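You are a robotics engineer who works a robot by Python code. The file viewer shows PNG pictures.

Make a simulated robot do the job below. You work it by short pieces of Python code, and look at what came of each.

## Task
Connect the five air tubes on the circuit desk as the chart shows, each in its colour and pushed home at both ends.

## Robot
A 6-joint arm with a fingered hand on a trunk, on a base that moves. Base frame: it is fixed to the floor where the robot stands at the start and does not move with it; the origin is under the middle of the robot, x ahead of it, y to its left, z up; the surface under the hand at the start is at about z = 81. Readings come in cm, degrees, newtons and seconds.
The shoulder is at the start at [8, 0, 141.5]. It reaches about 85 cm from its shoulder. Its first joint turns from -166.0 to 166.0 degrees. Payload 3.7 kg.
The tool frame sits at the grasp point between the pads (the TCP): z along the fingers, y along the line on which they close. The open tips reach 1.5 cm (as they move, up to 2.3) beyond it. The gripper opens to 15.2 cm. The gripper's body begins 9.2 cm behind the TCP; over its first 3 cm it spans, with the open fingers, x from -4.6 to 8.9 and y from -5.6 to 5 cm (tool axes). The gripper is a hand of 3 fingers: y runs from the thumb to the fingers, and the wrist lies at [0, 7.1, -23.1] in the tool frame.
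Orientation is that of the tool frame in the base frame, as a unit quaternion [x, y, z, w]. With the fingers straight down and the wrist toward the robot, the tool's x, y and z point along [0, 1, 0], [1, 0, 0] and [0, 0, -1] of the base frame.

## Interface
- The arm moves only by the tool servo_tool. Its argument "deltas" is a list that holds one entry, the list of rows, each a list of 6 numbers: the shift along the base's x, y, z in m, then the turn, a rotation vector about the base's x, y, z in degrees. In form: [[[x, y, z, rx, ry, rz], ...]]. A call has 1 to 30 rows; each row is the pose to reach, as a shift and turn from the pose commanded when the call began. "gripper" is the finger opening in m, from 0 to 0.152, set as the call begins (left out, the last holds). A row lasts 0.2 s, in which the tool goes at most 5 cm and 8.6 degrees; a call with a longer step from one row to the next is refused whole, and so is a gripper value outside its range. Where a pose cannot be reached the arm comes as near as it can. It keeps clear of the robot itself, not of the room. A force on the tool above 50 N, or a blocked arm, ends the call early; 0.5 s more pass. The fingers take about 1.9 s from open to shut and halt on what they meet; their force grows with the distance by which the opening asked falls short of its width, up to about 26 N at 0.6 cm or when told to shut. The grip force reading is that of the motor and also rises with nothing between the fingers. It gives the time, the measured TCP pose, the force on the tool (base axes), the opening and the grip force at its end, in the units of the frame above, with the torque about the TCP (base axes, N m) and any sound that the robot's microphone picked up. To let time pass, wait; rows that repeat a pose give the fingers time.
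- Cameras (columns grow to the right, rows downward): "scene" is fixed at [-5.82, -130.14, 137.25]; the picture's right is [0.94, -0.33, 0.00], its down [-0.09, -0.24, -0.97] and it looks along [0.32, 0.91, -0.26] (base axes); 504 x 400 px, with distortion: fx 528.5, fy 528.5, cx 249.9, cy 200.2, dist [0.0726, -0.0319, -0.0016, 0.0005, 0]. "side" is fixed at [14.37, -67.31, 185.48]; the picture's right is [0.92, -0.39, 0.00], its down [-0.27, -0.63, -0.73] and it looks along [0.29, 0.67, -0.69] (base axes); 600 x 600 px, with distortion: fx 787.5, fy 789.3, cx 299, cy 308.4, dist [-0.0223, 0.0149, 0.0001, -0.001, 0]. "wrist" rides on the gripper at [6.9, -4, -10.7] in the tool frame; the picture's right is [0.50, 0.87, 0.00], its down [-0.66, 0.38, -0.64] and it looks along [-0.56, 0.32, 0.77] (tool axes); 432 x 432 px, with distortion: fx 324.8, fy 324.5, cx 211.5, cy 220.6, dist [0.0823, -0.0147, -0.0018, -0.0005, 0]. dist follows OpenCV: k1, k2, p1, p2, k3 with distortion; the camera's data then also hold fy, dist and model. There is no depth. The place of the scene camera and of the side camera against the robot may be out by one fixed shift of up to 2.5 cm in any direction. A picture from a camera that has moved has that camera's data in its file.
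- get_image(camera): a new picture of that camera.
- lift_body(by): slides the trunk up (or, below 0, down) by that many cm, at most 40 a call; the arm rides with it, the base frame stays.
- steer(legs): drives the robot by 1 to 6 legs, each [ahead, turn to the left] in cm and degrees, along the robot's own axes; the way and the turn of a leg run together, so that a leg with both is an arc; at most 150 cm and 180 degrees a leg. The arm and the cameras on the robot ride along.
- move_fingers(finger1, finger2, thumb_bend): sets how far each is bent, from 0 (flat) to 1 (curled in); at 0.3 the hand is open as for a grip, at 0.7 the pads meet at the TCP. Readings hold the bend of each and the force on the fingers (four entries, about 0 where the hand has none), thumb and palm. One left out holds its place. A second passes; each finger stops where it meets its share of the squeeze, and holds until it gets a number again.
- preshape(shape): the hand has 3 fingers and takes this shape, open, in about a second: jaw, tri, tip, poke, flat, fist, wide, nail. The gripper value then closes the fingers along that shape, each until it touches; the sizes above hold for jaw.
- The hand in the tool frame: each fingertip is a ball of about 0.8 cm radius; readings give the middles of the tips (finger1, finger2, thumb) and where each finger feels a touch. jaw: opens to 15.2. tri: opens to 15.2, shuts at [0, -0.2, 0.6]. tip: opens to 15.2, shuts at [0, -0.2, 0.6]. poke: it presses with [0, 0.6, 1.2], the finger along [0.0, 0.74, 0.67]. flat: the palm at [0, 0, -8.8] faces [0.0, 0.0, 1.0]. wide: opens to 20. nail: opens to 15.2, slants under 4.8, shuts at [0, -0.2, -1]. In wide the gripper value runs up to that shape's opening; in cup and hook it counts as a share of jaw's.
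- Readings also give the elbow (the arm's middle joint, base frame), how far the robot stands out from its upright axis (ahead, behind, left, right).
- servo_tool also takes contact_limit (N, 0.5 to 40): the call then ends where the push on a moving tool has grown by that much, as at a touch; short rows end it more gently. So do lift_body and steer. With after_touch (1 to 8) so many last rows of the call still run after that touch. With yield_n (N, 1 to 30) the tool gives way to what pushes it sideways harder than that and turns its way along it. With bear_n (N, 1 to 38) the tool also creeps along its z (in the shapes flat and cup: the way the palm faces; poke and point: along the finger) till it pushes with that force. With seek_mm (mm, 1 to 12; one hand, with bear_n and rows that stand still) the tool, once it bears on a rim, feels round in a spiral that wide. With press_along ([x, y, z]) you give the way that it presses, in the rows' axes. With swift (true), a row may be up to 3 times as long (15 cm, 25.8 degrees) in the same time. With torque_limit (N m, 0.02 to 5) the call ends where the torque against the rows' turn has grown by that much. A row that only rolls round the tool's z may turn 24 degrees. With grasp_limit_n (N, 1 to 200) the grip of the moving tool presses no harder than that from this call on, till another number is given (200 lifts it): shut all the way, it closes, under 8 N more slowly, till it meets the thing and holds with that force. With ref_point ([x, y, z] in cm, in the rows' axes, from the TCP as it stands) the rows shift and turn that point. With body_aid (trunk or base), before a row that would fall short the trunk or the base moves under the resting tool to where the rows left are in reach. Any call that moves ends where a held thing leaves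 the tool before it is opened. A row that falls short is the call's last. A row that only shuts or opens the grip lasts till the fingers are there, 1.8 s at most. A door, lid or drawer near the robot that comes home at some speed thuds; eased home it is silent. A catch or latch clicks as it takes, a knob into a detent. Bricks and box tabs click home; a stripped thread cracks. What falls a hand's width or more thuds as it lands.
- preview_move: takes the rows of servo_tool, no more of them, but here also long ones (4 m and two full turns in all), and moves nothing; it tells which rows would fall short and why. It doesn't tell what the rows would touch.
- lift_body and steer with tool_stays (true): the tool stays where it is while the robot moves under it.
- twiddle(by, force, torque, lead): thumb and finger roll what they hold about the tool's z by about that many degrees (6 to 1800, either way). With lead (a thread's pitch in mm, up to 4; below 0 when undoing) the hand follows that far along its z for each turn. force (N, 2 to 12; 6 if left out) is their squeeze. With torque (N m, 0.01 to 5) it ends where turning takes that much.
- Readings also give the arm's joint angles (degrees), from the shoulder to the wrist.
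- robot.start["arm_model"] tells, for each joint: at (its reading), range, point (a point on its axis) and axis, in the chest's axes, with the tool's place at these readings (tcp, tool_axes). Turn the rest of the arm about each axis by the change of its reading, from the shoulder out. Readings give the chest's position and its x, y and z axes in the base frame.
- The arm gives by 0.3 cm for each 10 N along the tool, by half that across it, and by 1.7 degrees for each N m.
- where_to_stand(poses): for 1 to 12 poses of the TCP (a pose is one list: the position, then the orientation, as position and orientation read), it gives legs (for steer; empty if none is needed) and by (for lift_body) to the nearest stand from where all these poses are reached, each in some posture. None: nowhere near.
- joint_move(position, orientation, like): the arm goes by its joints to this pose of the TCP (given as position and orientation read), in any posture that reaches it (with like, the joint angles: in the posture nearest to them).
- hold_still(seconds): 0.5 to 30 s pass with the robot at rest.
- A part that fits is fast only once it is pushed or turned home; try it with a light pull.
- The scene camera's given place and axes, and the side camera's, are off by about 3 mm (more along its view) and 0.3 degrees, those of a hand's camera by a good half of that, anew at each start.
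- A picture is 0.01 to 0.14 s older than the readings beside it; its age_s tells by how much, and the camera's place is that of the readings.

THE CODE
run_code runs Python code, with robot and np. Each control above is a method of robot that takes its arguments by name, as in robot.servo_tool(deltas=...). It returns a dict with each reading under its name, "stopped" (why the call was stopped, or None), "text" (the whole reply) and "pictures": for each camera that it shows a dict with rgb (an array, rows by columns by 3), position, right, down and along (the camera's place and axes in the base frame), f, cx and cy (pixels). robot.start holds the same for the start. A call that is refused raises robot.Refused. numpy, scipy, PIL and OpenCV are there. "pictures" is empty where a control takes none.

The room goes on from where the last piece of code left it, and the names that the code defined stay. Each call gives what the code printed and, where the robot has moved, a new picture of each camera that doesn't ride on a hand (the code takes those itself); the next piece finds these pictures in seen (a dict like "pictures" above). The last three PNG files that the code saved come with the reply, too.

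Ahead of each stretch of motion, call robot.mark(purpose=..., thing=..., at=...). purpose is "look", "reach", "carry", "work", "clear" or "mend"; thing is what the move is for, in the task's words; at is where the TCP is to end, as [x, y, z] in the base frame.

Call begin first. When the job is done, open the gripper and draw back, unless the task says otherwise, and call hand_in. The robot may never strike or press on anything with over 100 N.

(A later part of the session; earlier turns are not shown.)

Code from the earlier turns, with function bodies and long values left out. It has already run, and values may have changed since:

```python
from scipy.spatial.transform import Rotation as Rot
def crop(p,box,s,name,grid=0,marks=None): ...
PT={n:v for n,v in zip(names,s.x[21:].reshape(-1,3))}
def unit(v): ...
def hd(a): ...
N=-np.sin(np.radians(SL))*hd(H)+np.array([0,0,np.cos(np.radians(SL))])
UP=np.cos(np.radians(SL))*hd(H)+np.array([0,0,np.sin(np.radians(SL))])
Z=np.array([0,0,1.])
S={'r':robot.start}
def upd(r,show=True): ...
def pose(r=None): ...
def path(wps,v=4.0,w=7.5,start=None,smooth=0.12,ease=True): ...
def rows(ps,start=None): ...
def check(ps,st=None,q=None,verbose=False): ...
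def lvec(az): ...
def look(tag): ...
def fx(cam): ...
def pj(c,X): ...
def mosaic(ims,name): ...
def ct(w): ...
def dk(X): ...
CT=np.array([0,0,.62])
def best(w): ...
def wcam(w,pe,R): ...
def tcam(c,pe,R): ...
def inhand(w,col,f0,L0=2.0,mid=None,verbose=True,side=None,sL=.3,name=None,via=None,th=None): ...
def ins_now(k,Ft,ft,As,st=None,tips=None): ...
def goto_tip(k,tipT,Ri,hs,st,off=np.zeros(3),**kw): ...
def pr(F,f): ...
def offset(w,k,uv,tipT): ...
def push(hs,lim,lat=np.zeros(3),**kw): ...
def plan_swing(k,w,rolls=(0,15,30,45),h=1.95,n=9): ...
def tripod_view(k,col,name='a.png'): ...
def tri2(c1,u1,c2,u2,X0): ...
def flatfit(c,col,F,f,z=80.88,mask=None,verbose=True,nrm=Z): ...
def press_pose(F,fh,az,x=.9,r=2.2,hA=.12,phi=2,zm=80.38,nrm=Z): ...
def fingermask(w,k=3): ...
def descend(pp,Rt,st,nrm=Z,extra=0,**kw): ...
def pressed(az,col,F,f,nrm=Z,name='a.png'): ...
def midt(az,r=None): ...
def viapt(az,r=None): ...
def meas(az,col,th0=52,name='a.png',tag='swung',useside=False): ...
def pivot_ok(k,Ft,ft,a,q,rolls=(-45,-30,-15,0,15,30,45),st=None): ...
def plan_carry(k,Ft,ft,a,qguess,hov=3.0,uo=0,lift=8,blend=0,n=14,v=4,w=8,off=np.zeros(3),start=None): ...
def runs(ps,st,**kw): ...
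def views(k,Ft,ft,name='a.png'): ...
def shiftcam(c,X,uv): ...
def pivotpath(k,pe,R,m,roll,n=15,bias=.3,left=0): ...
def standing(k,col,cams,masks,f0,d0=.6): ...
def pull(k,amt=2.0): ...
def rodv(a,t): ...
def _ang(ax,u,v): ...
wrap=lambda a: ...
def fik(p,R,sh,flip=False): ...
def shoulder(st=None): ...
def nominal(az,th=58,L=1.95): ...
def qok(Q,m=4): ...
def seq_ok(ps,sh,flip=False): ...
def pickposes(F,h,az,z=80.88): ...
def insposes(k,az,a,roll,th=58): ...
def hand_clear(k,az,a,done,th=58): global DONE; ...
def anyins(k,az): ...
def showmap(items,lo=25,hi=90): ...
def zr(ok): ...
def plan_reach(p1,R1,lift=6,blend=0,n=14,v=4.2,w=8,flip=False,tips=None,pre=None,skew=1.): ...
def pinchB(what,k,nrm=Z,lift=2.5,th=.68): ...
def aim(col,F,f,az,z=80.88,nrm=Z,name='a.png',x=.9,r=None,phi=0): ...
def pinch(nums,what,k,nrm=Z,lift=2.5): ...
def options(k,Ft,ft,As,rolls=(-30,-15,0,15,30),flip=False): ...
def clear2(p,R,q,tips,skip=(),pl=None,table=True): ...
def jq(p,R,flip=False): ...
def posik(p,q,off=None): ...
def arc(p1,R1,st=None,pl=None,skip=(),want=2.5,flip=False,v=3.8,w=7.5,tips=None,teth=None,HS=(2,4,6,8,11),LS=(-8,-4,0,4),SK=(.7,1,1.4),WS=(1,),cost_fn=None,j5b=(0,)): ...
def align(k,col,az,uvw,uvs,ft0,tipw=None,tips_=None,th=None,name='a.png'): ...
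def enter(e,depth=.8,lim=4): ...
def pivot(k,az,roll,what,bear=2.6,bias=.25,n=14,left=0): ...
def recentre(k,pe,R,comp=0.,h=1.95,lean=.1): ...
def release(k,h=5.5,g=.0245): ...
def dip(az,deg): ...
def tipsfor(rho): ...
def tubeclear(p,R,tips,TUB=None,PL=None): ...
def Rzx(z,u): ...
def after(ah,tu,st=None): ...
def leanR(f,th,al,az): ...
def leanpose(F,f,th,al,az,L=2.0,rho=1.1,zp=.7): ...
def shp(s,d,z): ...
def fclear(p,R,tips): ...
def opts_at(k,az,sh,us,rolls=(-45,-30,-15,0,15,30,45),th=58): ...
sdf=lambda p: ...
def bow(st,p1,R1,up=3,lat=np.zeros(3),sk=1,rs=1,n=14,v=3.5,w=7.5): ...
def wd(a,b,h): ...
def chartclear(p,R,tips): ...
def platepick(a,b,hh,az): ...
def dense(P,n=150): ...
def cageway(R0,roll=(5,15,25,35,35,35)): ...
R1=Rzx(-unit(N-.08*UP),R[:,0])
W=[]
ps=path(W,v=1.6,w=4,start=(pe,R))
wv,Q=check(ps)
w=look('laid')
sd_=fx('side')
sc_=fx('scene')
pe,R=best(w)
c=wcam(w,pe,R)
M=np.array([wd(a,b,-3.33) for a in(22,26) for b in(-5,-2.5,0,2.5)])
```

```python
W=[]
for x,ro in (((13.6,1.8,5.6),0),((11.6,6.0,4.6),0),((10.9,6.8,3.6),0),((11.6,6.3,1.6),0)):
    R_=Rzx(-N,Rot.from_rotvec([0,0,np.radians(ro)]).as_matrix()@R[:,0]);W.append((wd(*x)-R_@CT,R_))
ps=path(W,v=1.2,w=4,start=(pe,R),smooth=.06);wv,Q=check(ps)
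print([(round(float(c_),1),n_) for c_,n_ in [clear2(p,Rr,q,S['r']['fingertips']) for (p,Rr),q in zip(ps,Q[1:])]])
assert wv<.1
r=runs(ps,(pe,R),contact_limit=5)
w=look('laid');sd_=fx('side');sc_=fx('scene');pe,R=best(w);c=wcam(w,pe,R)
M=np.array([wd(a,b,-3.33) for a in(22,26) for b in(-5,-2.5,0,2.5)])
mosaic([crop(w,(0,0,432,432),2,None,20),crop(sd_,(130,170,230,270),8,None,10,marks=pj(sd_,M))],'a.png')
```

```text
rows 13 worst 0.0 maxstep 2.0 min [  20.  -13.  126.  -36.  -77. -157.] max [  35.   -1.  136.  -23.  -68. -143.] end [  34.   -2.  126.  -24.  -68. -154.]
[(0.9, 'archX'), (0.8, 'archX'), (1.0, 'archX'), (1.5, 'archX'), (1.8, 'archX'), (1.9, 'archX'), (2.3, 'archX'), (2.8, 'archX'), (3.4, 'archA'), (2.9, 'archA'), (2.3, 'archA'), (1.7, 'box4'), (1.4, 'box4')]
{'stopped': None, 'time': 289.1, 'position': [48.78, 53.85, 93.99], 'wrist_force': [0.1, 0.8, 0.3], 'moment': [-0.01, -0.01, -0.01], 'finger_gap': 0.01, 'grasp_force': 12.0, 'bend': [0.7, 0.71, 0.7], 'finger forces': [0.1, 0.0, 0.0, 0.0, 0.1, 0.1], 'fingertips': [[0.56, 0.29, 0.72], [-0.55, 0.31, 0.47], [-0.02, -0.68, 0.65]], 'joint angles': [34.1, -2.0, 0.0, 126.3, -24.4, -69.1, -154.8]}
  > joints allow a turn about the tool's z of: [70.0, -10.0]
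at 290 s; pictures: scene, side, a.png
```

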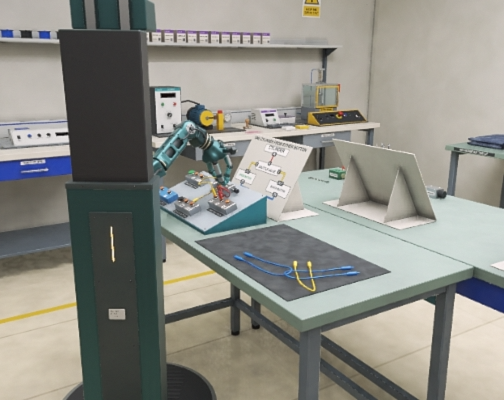

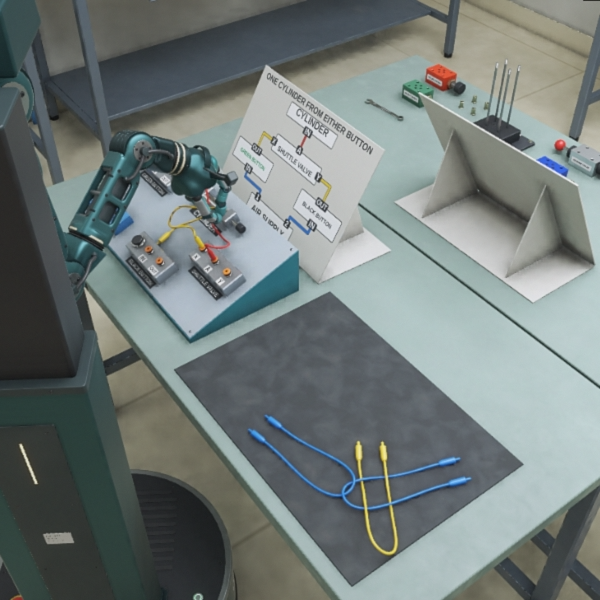

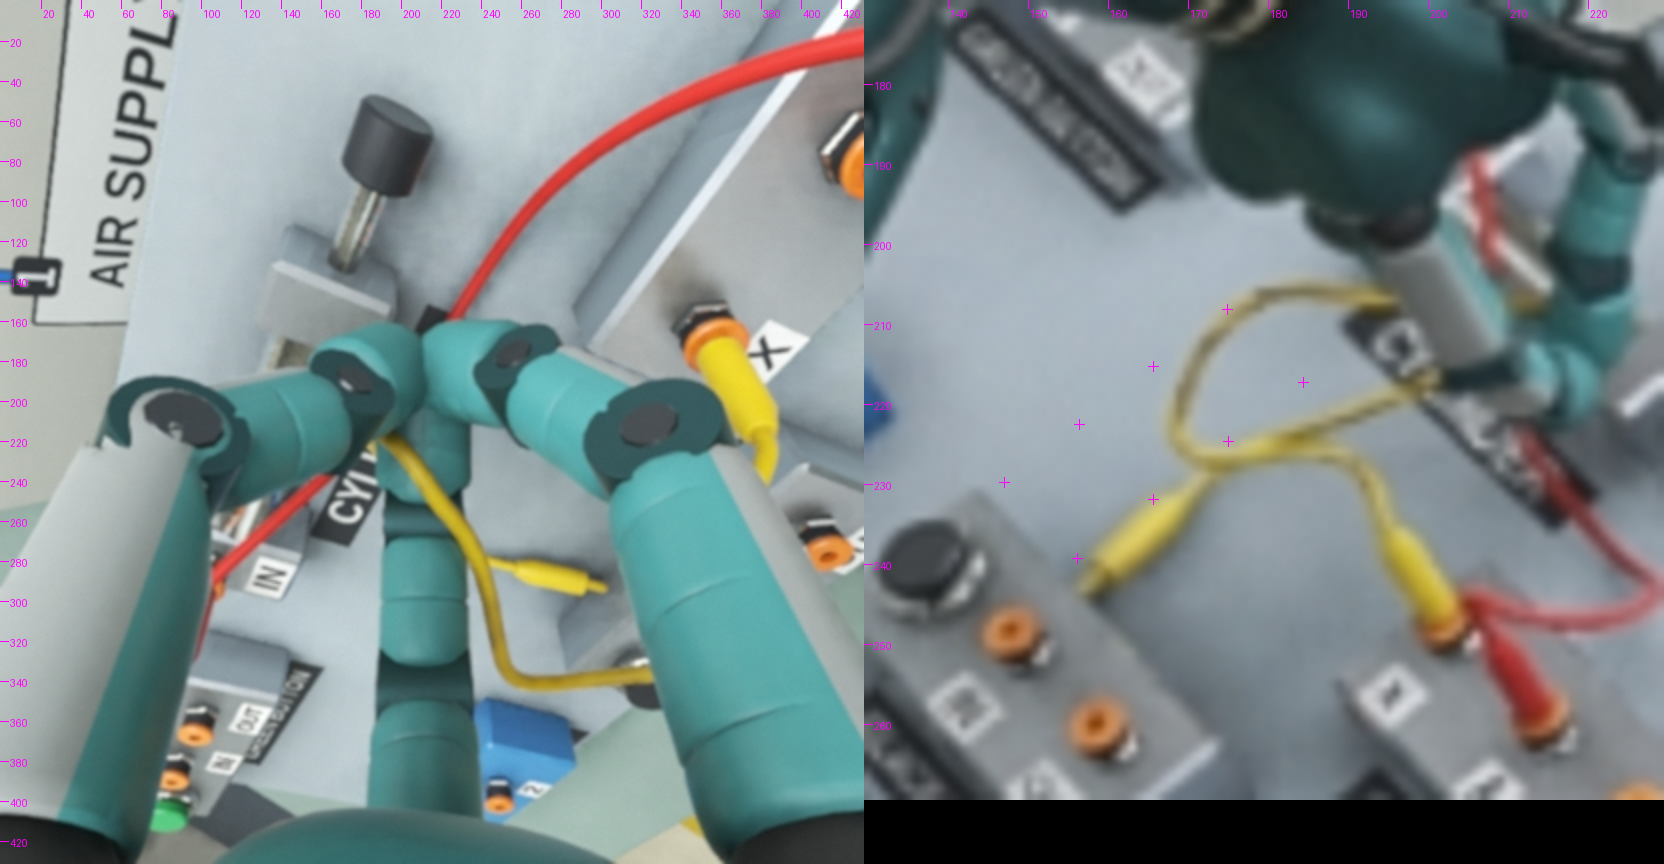

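```python
sh=shoulder();XT=PT['X']+3*N;print('X tail',XT,'Y',PT['Y'],'desk right edge',wd(-3.9,0,-3.8),wd(-3.9,-13.4,-3.8))
for F_ in ((50,26),(54,27),(46,24)):
    print(F_,dk(np.array([*F_,80.9]))[0].round(1),'from X',np.linalg.norm(np.array([*F_,80.9])-XT).round(1))
    for az in (90,210):
        o=[]
        for hh in range(-90,121,15):
            ok,Qs=seq_ok(pickposes(F_,hh,az),sh[None])
            if ok[0]: o.append((hh,int(Qs[1][0,4]),int(Qs[1][0,5])))
        print('  ',az,o)
def cagepose(x,tilt,j6=-160):
    "closed tips at desk point x, hand leaning; roll chosen for a given last joint"
    z=-unit(N*(1-tilt)+Z*tilt);best_=None
    for hh in range(100,260,2):
        y=unit(hd(hh)-(hd(hh)@z)*z);R_=np.array([np.cross(y,z),y,z]).T;p=wd(*x)-R_@CT;q=fik(p,R_,shoulder())[0]
        if np.isfinite(q).all() and (best_ is None or abs(q[5]-j6)<best_[0]): best_=(abs(q[5]-j6),p,R_,q,hh)
    return best_[1:]
for x,t in (((14,9,10),0),((12,11,18.3),0),((4,12,18),0),((-5,10,13.5),0),((-12,6,9.5),.3),((-18,4,5),.6)):
    p,R_,q,hh=cagepose(x,t);print(x,p.round(1),q.round(),hh,'X side %.1f'%np.linalg.norm(p-.6*R_[:,2]-XT))
```

```text
X tail [43.48 49.83 92.26] Y [46.41 41.31 89.56] desk right edge [48.55 37.8  85.99] [36.28 34.97 81.41]
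(50, 26) [-15.7  -2.9  -8.2] from X 27.2
   90 [(-90, -97, -99), (-75, -88, -111), (-60, -79, -125), (-45, -71, -141), (-30, -65, -159), (0, -65, 158), (15, -71, 139), (30, -79, 124), (45, -89, 110), (60, -98, 98)]
   210 [(-90, -78, 129), (-75, -86, 114), (-60, -95, 101)]
(54, 27) [-15.7   1.   -9.6] from X 27.6
   90 [(-90, -96, -95), (-75, -87, -108), (-60, -78, -122), (-45, -70, -138), (-30, -64, -156), (0, -63, 162), (15, -68, 143), (30, -76, 126), (45, -84, 112), (60, -93, 99), (75, -101, 87)]
   210 [(-90, -74, 131), (-75, -82, 116), (-60, -91, 103), (-45, -100, 90)]
(46, 24) [-16.8  -7.   -6.7] from X 28.3
   90 [(-90, -96, -103), (-75, -87, -115), (-60, -77, -129), (-45, -69, -146), (0, -67, 151), (15, -75, 133), (30, -84, 119), (45, -93, 106), (60, -103, 94)]
   210 [(-90, -82, 124), (-75, -91, 110), (-60, -100, 97)]
(14, 9, 10) [ 48.   56.  102.6] [ -40.    9.  136.  -27.  -89. -160.] 188 X side 13.3
(12, 11, 18.3) [ 47.5  53.9 111.1] [ -41.   24.  143.  -42. -112. -160.] 170 X side 20.2
(4, 12, 18) [ 50.3  46.3 111.2] [ -25.   23.  145.  -33. -113. -160.] 162 X side 20.9
(-5, 10, 13.5) [ 52.   37.5 106.3] [  -5.   13.  144.  -15. -100. -160.] 160 X side 20.8
(-12, 6, 9.5) [ 51.3  30.1 101.1] [   8.    9.  136.  -11.  -96. -159.] 150 X side 23.2
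(-18, 4, 5) [52.4 24.2 96.2] [  15.   11.  122.  -12.  -90. -159.] 142 X side 27.5
at 290 s; pictures: none, as the robot has not moved
```

```python
print([j['range'] for j in robot.start['arm_model']['joints']] if 'joints' in robot.start['arm_model'] else robot.start['arm_model'].keys())
robot.mark(purpose='mend',thing='yellow plug: take it by its tube to the flat mat',at=[51.3,30.1,101.1])
r=upd(robot.lift_body(by=5.5,contact_limit=6))
pe,R=pose()
W=[cagepose(x,t,-158)[:2] for x,t in (((12.3,11,16.8),.15),((4,12.5,16.8),.15),((-5,10,13.3),.2),((-10,6.5,9.5),.3))]
ps=path(W,v=2.2,w=5,start=(pe,R));wv,Q=check(ps)
print([round(float(np.linalg.norm(p-.6*R_[:,2]-XT)),1) for p,R_ in ps]);print([round(float(clear2(p,Rr,q,S['r']['fingertips'])[0]),1) for (p,Rr),q in zip(ps,Q[1:])])
if wv<.1 and Q[:,2].max()<141:
    r=runs(ps,(pe,R),contact_limit=7)
    w=look('over mat');sd_=fx('side');sc_=fx('scene')
    mosaic([crop(w,(0,0,432,432),2,None,20),crop(sd_,(180,200,330,360),5,None,10)],'a.png')
```

```text
dict_keys(['at', 'range', 'point', 'axis', 'slides', 'tcp', 'tool_axes'])
{'stopped': None, 'time': 293.9, 'position': [48.82, 53.98, 99.48], 'wrist_force': [0.2, 0.0, -0.3], 'moment': [0.0, 0.02, 0.01], 'finger_gap': 0.01, 'grasp_force': 12.1, 'bend': [0.7, 0.71, 0.7], 'finger forces': [0.1, 0.1, 0.0, 0.0, 0.0, 0.0], 'fingertips': [[0.56, 0.29, 0.72], [-0.55, 0.31, 0.47], [-0.02, -0.68, 0.65]], 'joint angles': [34.2, -1.8, 0.0, 126.5, -24.4, -69.4, -155.0]}
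rows 19 worst 0.01 maxstep 6.0 min [  32.   -2.  126.  -29. -100. -158.] max [  74.   14.  139.  -11.  -69. -155.] end [  74.    2.  131.  -11.  -83. -158.]
[10.7, 12.0, 13.7, 15.6, 17.4, 18.6, 19.0, 19.3, 19.7, 20.0, 20.0, 19.9, 20.1, 20.4, 20.7, 20.8, 21.0, 21.4, 21.6]
[6.2, 7.2, 8.2, 9.5, 10.9, 12.4, 13.1, 12.8, 12.8, 12.6, 12.2, 11.8, 11.7, 11.8, 11.9, 11.9, 11.9, 12.0, 12.1]
{'stopped': None, 'time': 308.3, 'position': [51.32, 32.15, 101.26], 'wrist_force': [-1.6, 1.8, -1.1], 'moment': [-0.04, -0.01, -0.03], 'finger_gap': 0.01, 'grasp_force': 11.8, 'bend': [0.7, 0.71, 0.7], 'finger forces': [0.0, 0.0, 0.0, 0.0, 0.0, 0.1], 'fingertips': [[0.56, 0.29, 0.72], [-0.55, 0.31, 0.47], [-0.02, -0.68, 0.65]], 'joint angles': [74.2, 2.2, 0.0, 130.9, -11.3, -82.6, -157.9]}
  > joints allow a turn about the tool's z of: [60.0, -10.0]
at 308 s; pictures: scene, side, a.png
```

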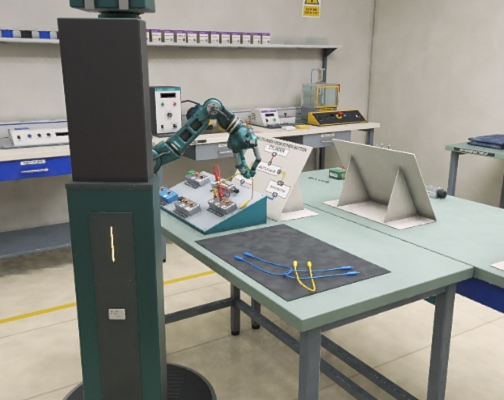

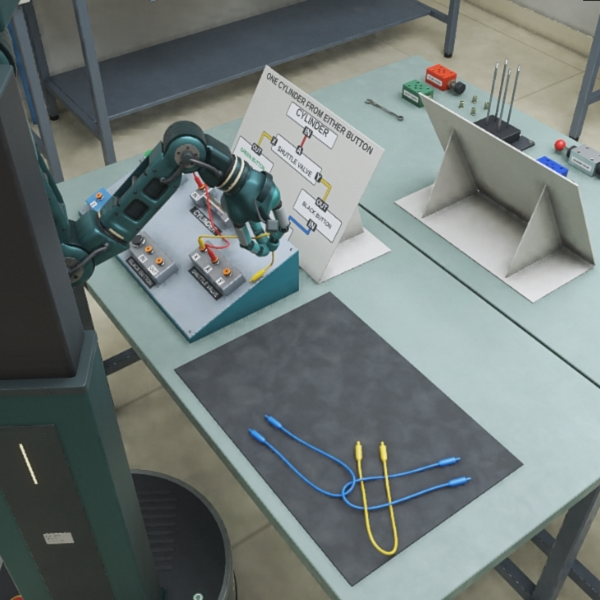

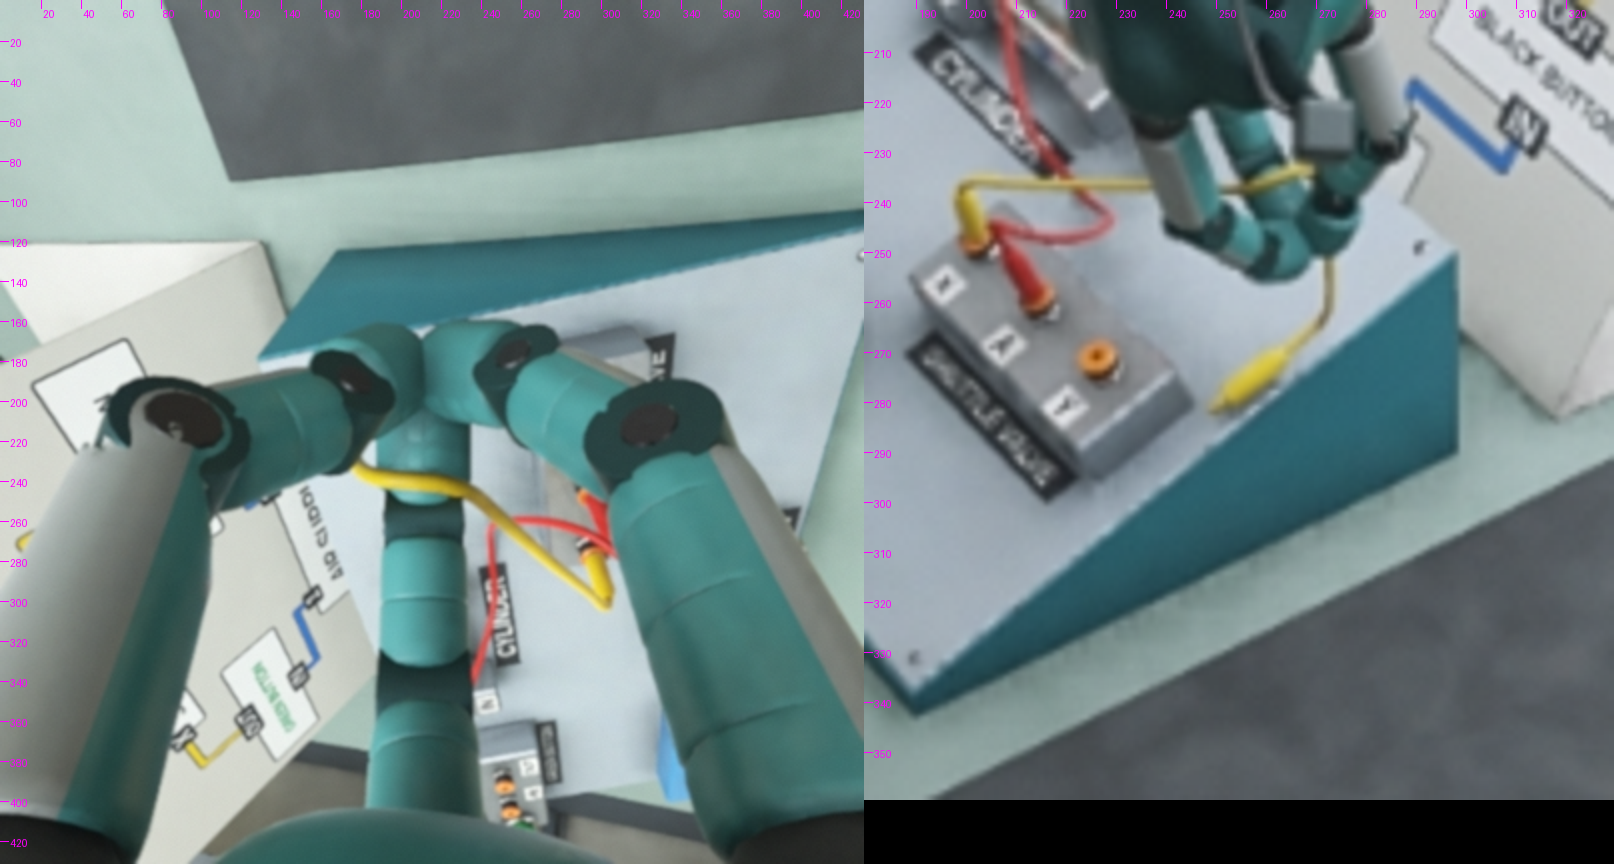

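```python
pe,R=best(w)
W=[cagepose(x,t,-158)[:2] for x,t in (((-14,6.5,8.6),.4),((-17.5,6,6.8),.55))]
ps=path(W,v=1.2,w=4,start=(pe,R));wv,Q=check(ps);print(W[-1][0],[round(float(np.linalg.norm(p-1.5*R_[:,2]-XT)),1) for p,R_ in ps])
assert wv<.1
r=runs(ps,(pe,R),contact_limit=7)
w=look('over mat');sd_=fx('side');sc_=fx('scene')
mosaic([crop(w,(0,0,432,432),2,None,20),crop(sd_,(190,200,340,360),5,None,10)],'a.png')
```

```text
rows 9 worst 0.0 maxstep 2.0 min [  74.    2.  118.  -11.  -83. -158.] max [  84.    9.  131.  -11.  -82. -158.] end [  84.    9.  118.  -11.  -82. -158.]
[53.48 24.98 98.62] [22.1, 22.8, 23.7, 24.6, 25.5, 26.2, 27.0, 27.6, 27.9]
{'stopped': "stopped in row 4: the force on the tool changed by as much as was asked; the commanded pose now lies on the row's line, as far along as the tool got", 'time': 310.0, 'position': [51.7, 30.95, 100.74], 'wrist_force': [-2.7, 6.3, -3.8], 'moment': [-0.12, -0.05, -0.02], 'finger_gap': 0.01, 'grasp_force': 12.8, 'bend': [0.71, 0.71, 0.7], 'finger forces': [0.0, 0.0, 0.1, 0.0, 0.0, 0.0], 'fingertips': [[0.52, 0.28, 0.63], [-0.56, 0.46, 0.6], [-0.01, -0.61, 0.57]], 'joint angles': [76.1, 3.6, 0.0, 128.5, -11.5, -83.2, -157.5]}
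  > joints allow a turn about the tool's z of: [60.0, -10.0]
  > stopped in row 4: the force on the tool changed by as much as was asked; the commanded pose now lies on the row's line, as far along as the tool got
at 310 s; pictures: scene, side, a.png
```

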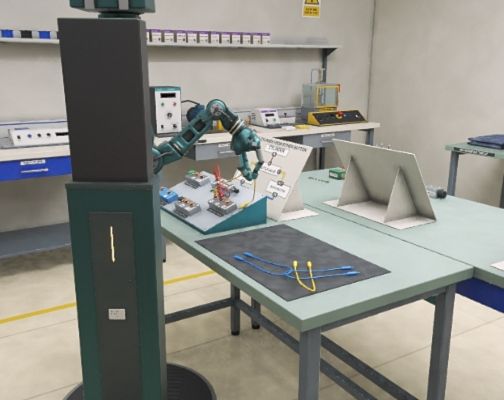

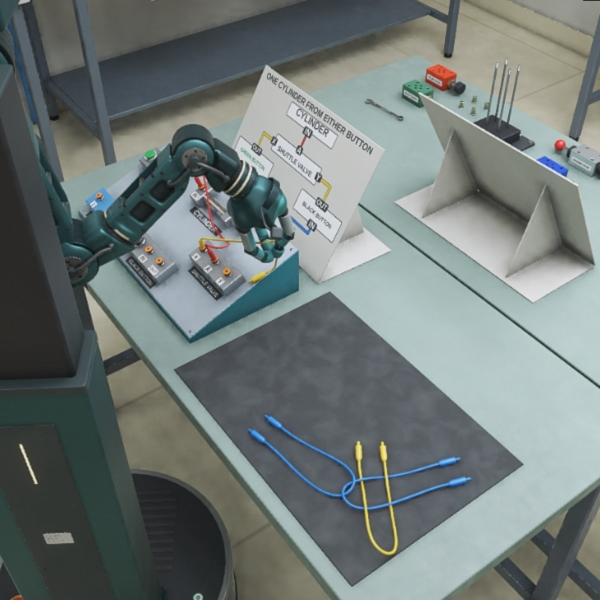

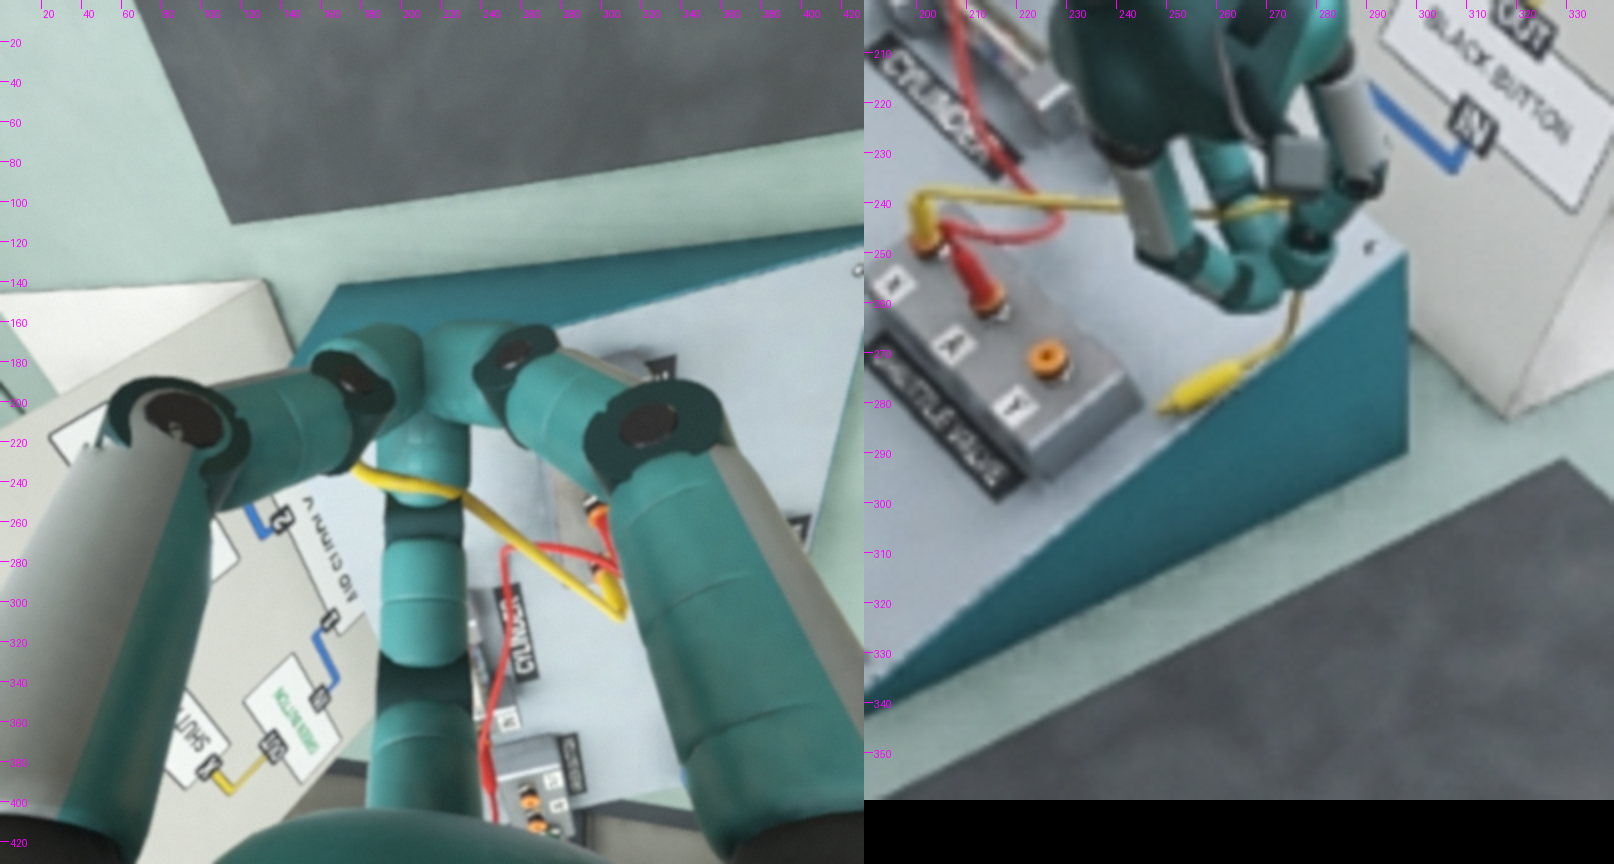

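```python
pe,R=best(w);print('r now',np.linalg.norm(pe-XT))
W=[cagepose(dk(np.array(x))[0],t,-160)[:2] for x,t in (((50.3,32.8,101.8),.35),((47.6,34.3,104.6),.35),((46.3,31.9,101.2),.5))]
ps=path(W,v=1.5,w=4,start=(pe,R),smooth=.08);wv,Q=check(ps);print([round(float(np.linalg.norm(p-XT)),1) for p,R_ in ps])
assert wv<.1
r=runs(ps,(pe,R))
w=look('over mat');sd_=fx('side');sc_=fx('scene')
mosaic([crop(w,(0,0,432,432),2,None,20),crop(sd_,(180,200,330,360),5,None,10)],'a.png')
crop(sc_,(205,150,275,240),9,'b.png',10)
```

```text
r now 22.235967630498084
rows 10 worst 0.0 maxstep 3.0 min [  71.   -2.  128.  -13.  -95. -160.] max [  76.    4.  143.  -10.  -83. -158.] end [  75.   -2.  139.  -12.  -91. -160.]
[22.0, 21.5, 21.0, 20.7, 20.6, 20.6, 20.5, 20.4, 20.5, 20.5]
{'stopped': None, 'time': 312.5, 'position': [46.42, 31.53, 102.31], 'wrist_force': [-0.5, 1.1, -1.0], 'moment': [0.0, -0.01, -0.02], 'finger_gap': 0.01, 'grasp_force': 12.0, 'bend': [0.71, 0.71, 0.7], 'finger forces': [0.1, 0.0, 0.1, 0.0, 0.1, 0.1], 'fingertips': [[0.64, 0.29, 0.71], [-0.46, 0.24, 0.49], [-0.02, -0.68, 0.57]], 'joint angles': [75.1, -1.1, 0.0, 139.5, -12.6, -91.3, -159.5]}
  > joints allow a turn about the tool's z of: [50.0, -10.0]
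at 314 s; pictures: scene, side, a.png, b.png
```

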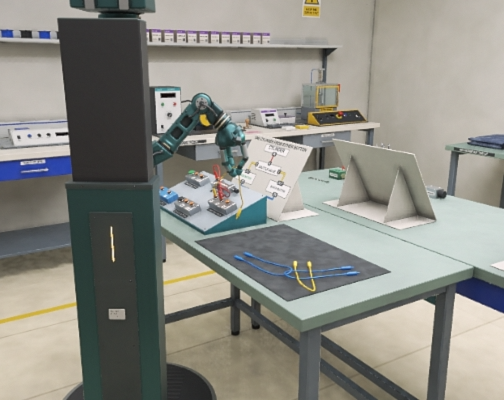

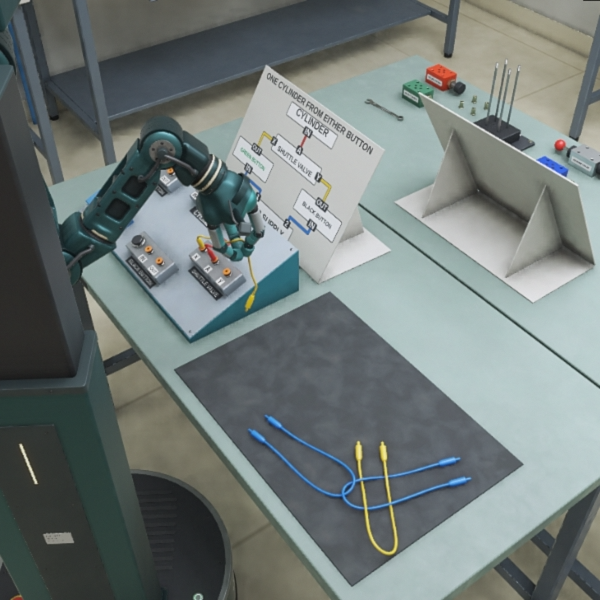

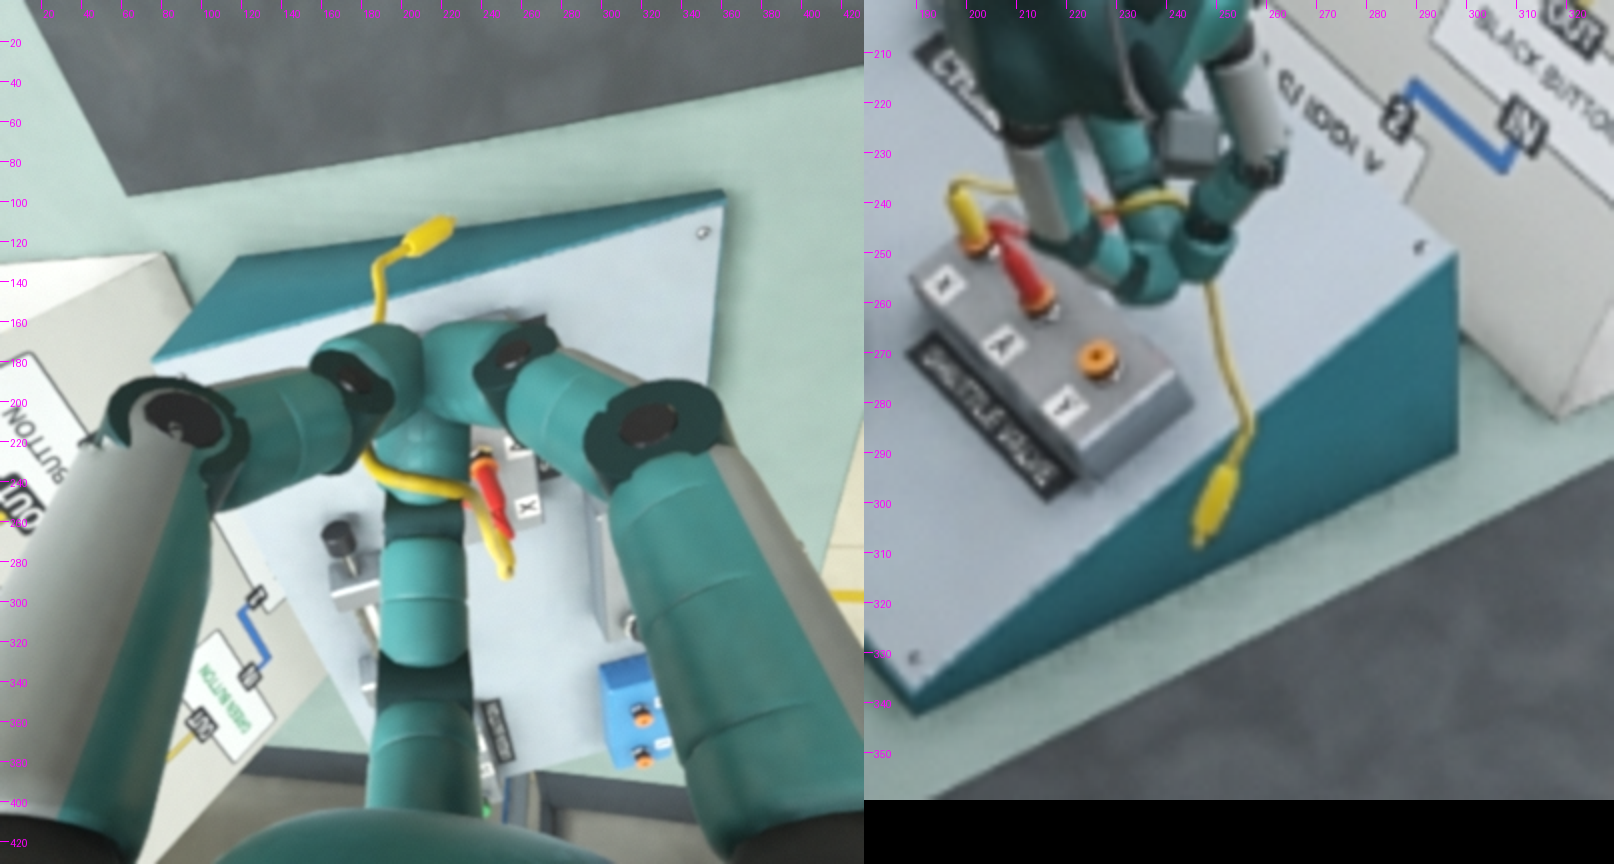

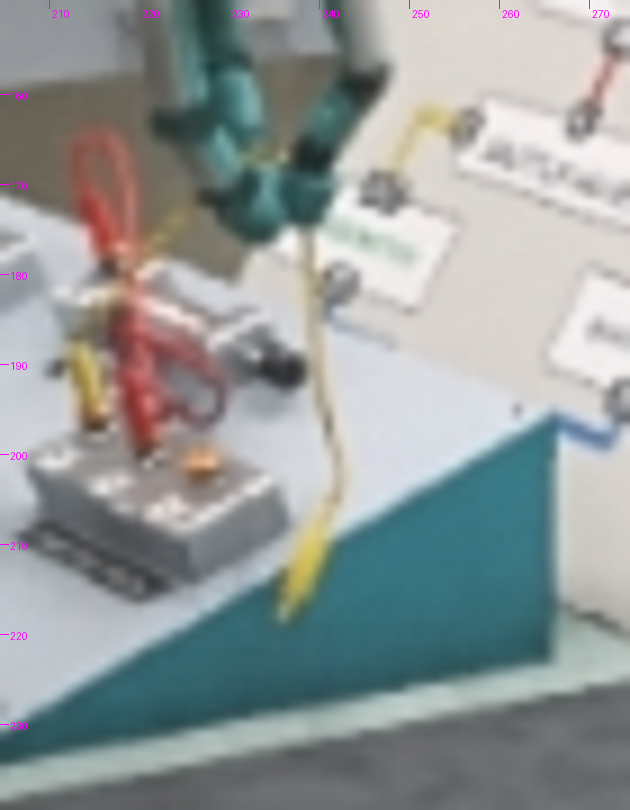

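```python
pe,R=best(w);c=wcam(w,pe,R)
tipH,res=tri2(c,(226,108),sd_,(246.5,308),np.array([46.5,32,86]));print('nose',tipH,dk(tipH),res,'from TCP',tipH-pe)
def sph(hh,z,r=21.0): return XT+np.sqrt(r*r-(z-XT[2])**2)*hd(hh)+Z*(z-XT[2])
pts=[(sph(-70,100,20.9),.5),(sph(-64,96.8),.5),(sph(-72,94.3),.5),(sph(-88,91.5),.4),(sph(-104,89.5),.3),(sph(-120,88.5),.2)]
W=[]
for x,t in pts:
    p,R_,q,hh=cagepose(dk(x)[0],t,-160);W.append((x,R_));print(x.round(1),dk(x)[0].round(1),q.round(),hh)
ps=path(W,v=1.6,w=4,start=(pe,R),smooth=.06);wv,Q=check(ps);print([round(float(np.linalg.norm(p-XT)),1) for p,R_ in ps])
print([(round(float(c_),1),n_) for c_,n_ in [clear2(p,Rr,q,S['r']['fingertips']) for (p,Rr),q in zip(ps,Q[1:])]][::3])
print(robot.start['arm_model']['range'])
print(robot.preview_move(deltas=[rows(ps,(pe,R))])['text'][:600])
```

```text
nose [48.08 35.15 84.59] [[-6.38 -1.47 -4.76]] [ 0.41  0.16  0.47 -0.01] from TCP [  1.8    3.61 -17.71]
[ 50.1  31.6 100. ] [-10.3   4.9   9.3] [   5.    2.  131.  -11.  -86. -161.] 154
[52.5 31.4 96.8] [-11.    5.9   5.5] [   5.    3.  122.  -11.  -78. -159.] 154
[49.9 29.9 94.3] [-11.9   2.4   4.2] [   9.   -2.  122.   -9.  -73. -161.] 154
[44.2 28.9 91.5] [-11.6  -4.    3.5] [  14.  -14.  127.   -8.  -63. -160.] 150
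[38.4 29.6 89.5] [-9.6 -9.8  3.5] [  17.  -27.  130.   -7.  -53. -159.] 148
[33.1 31.9 88.5] [ -6.2 -14.5   4.1] [  16.  -39.  132.   -6.  -41. -158.] 150
rows 22 worst 0.01 maxstep 3.0 min [  75.  -38.  121.  -13.  -91. -161.] max [  86.    3.  140.   -7.  -40. -157.] end [  85.  -38.  130.   -7.  -40. -157.]
[21.0, 20.9, 20.8, 20.9, 20.9, 20.9, 20.9, 20.9, 20.9, 20.8, 20.7, 20.8, 20.9, 20.9, 20.8, 20.8, 20.9, 20.9, 20.8, 20.8, 20.9, 21.0]
[(12.1, 'archA'), (11.3, 'box3'), (9.5, 'box3'), (8.6, 'box3'), (8.2, 'box3'), (7.9, 'table'), (6.8, 'table'), (6.3, 'table')]
[[-164.0, 164.0], [-66.0, 124.0], [0.0, 0.0], [2.0, 147.0], [-164.0, 164.0], [-115.0, 55.0], [-172.0, 172.0]]
every row is in reach
fingertips at the last pose, as now bent (base frame): [[32.9, 31.6, 87.5], [33.4, 32.5, 87.9], [34.0, 31.6, 87.9]]
at 314 s; pictures: scene, side
```

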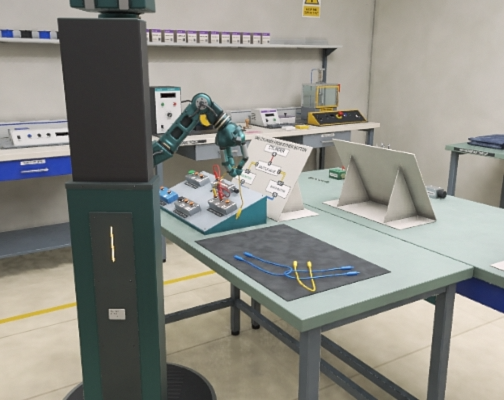

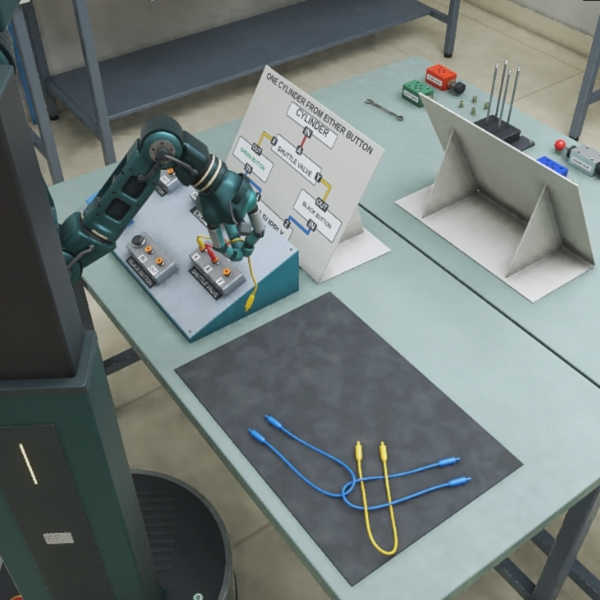

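```python
from scipy.optimize import minimize
anc=np.array([-1.5,.87,-1.7])
def defl(p,R_): 
    d=R_.T@unit(XT-(p+R_@anc));return np.degrees(np.arccos(d@lvec(60))),d
print('now',defl(pe,R))
for x in ((50,31,100),(54,32.5,100),(58,35,100)):
    x=np.array(x,float)
    for lam in (.6,.25):
        def cost(v):
            R_=Rot.from_rotvec(np.radians(v)).as_matrix()@R;p=x;q=fik(p,R_,shoulder())[0]
            if not np.isfinite(q).all(): return 1e3
            q5=q[5] if q[5]<0 else q[5]-360
            return defl(p,R_)[0]+lam*np.linalg.norm(v)+5*max(0,-166-q5)+5*max(0,-110-q[4])+5*max(0,q[2]-141)
        o=min([minimize(cost,v0,method='Nelder-Mead',options=dict(initial_simplex=np.vstack([v0,v0+15*np.eye(3)]))) for v0 in (np.zeros(3),np.array([-30,-30,-30.]))],key=lambda o:o.fun)
        R_=Rot.from_rotvec(np.radians(o.x)).as_matrix()@R;print(x,lam,o.x.round(),'defl %.0f'%defl(x,R_)[0],defl(x,R_)[1],fik(x,R_,shoulder())[0].round(),'z',R_[:,2],'anchor r %.1f'%np.linalg.norm(x+R_@anc-XT))
print('anchor r now',np.linalg.norm(pe+R@anc-XT))
```

```text
now (np.float64(77.9643509225588), array([-0.58,  0.58,  0.58]))
[ 50.  31. 100.] 0.6 [  4. -24. -62.] defl 0 [0.5  0.87 0.  ] [ -16.    0.  122.  -64. -103.  -86.] z [ 0.46 -0.28 -0.84] anchor r 21.2
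[ 50.  31. 100.] 0.25 [  4. -24. -62.] defl 0 [ 0.5   0.87 -0.  ] [ -16.    0.  122.  -64. -103.  -86.] z [ 0.46 -0.28 -0.84] anchor r 21.2
[ 54.   32.5 100. ] 0.6 [  4. -21. -51.] defl 0 [0.5  0.87 0.  ] [-15.   5. 117. -59. -96. -95.] z [ 0.46 -0.21 -0.86] anchor r 21.6
[ 54.   32.5 100. ] 0.25 [  4. -21. -51.] defl 0 [0.5  0.87 0.  ] [-15.   5. 117. -59. -96. -95.] z [ 0.46 -0.21 -0.86] anchor r 21.6
[ 58.  35. 100.] 0.6 [  3. -18. -39.] defl 0 [0.5  0.87 0.  ] [ -15.    9.  112.  -54.  -88. -103.] z [ 0.45 -0.14 -0.88] anchor r 22.0
[ 58.  35. 100.] 0.25 [  3. -18. -39.] defl 0 [0.5  0.87 0.  ] [ -15.    9.  112.  -53.  -88. -103.] z [ 0.45 -0.14 -0.88] anchor r 22.0
anchor r now 20.5143681463402
at 314 s; pictures: none, as the robot has not moved
```

```python
R1=Rot.from_rotvec(np.radians([4,-14,-56])).as_matrix()@R
x1=np.array([49.5,31.4,101.0]);x2=np.array([53.5,24.3,99.0])
print(defl(x1,R1),defl(x2,R1),np.linalg.norm(x1+R1@anc-XT),np.linalg.norm(x2+R1@anc-XT))
ps=path([(x1,R1)],v=1.5,w=7,start=(pe,R));wv,Q=check(ps);print([round(float(np.linalg.norm(p+R_@anc-XT)),1) for p,R_ in ps])
assert wv<.1 and Q[:,4].min()>-114
r=runs(ps,(pe,R));w=look('turned');im1=crop(w,(100,90,340,330),3.3,None,20)
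ps=path([(x2,R1)],v=.9,w=7,start=(x1,R1));wv,Q=check(ps);assert wv<.1
r=runs(ps,(x1,R1),contact_limit=5)
w=look('over mat');sd_=fx('side');sc_=fx('scene')
mosaic([im1,crop(w,(100,90,340,330),3.3,None,20)],'a.png');crop(sd_,(180,200,350,370),5,'b.png',10)
```

```text
(np.float64(13.519996874412925), array([0.39, 0.9 , 0.2 ])) (np.float64(7.680928375088833), array([ 0.38,  0.93, -0.  ])) 21.274651736417617 27.891475757548157
rows 11 worst 0.0 maxstep 7.0 min [  57.   -2.  125.  -57. -105. -160.] max [  75.    3.  140.  -13.  -91. -102.] end [  57.    3.  125.  -57. -105. -102.]
[20.5, 20.5, 20.5, 20.6, 20.6, 20.7, 20.8, 20.9, 21.1, 21.2, 21.3]
{'stopped': None, 'time': 316.4, 'position': [49.61, 31.47, 100.87], 'wrist_force': [-0.5, 2.2, -1.6], 'moment': [-0.01, 0.02, 0.02], 'finger_gap': 0.01, 'grasp_force': 12.2, 'bend': [0.71, 0.71, 0.7], 'finger forces': [0.0, 0.0, 0.0, 0.0, 0.0, 0.1], 'fingertips': [[0.64, 0.29, 0.71], [-0.46, 0.24, 0.49], [-0.02, -0.68, 0.57]], 'joint angles': [57.0, 3.4, 0.0, 124.7, -57.1, -104.9, -101.4]}
  > joints allow a turn about the tool's z of: [10.0, -70.0]
rows 12 worst 0.01 maxstep 2.0 min [  57.    3.  116.  -57. -105. -105.] max [  72.    7.  125.  -49.  -92. -101.] end [  72.    7.  116.  -49.  -92. -105.]
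{'stopped': "stopped in row 4: the force on the tool changed by as much as was asked; the commanded pose now lies on the row's line, as far along as the tool got", 'time': 318.6, 'position': [50.19, 30.47, 100.23], 'wrist_force': [-0.6, 4.5, -2.3], 'moment': [-0.05, -0.01, 0.05], 'finger_gap': 0.01, 'grasp_force': 12.1, 'bend': [0.71, 0.71, 0.7], 'finger forces': [0.0, 0.0, 0.0, 0.0, 0.0, 0.1], 'fingertips': [[0.64, 0.29, 0.71], [-0.46, 0.24, 0.49], [-0.02, -0.68, 0.57]], 'joint angles': [59.4, 3.7, 0.0, 123.5, -55.6, -102.7, -101.8]}
  > joints allow a turn about the tool's z of: [10.0, -70.0]
  > stopped in row 4: the force on the tool changed by as much as was asked; the commanded pose now lies on the row's line, as far along as the tool got
at 319 s; pictures: scene, side, a.png, b.png
```

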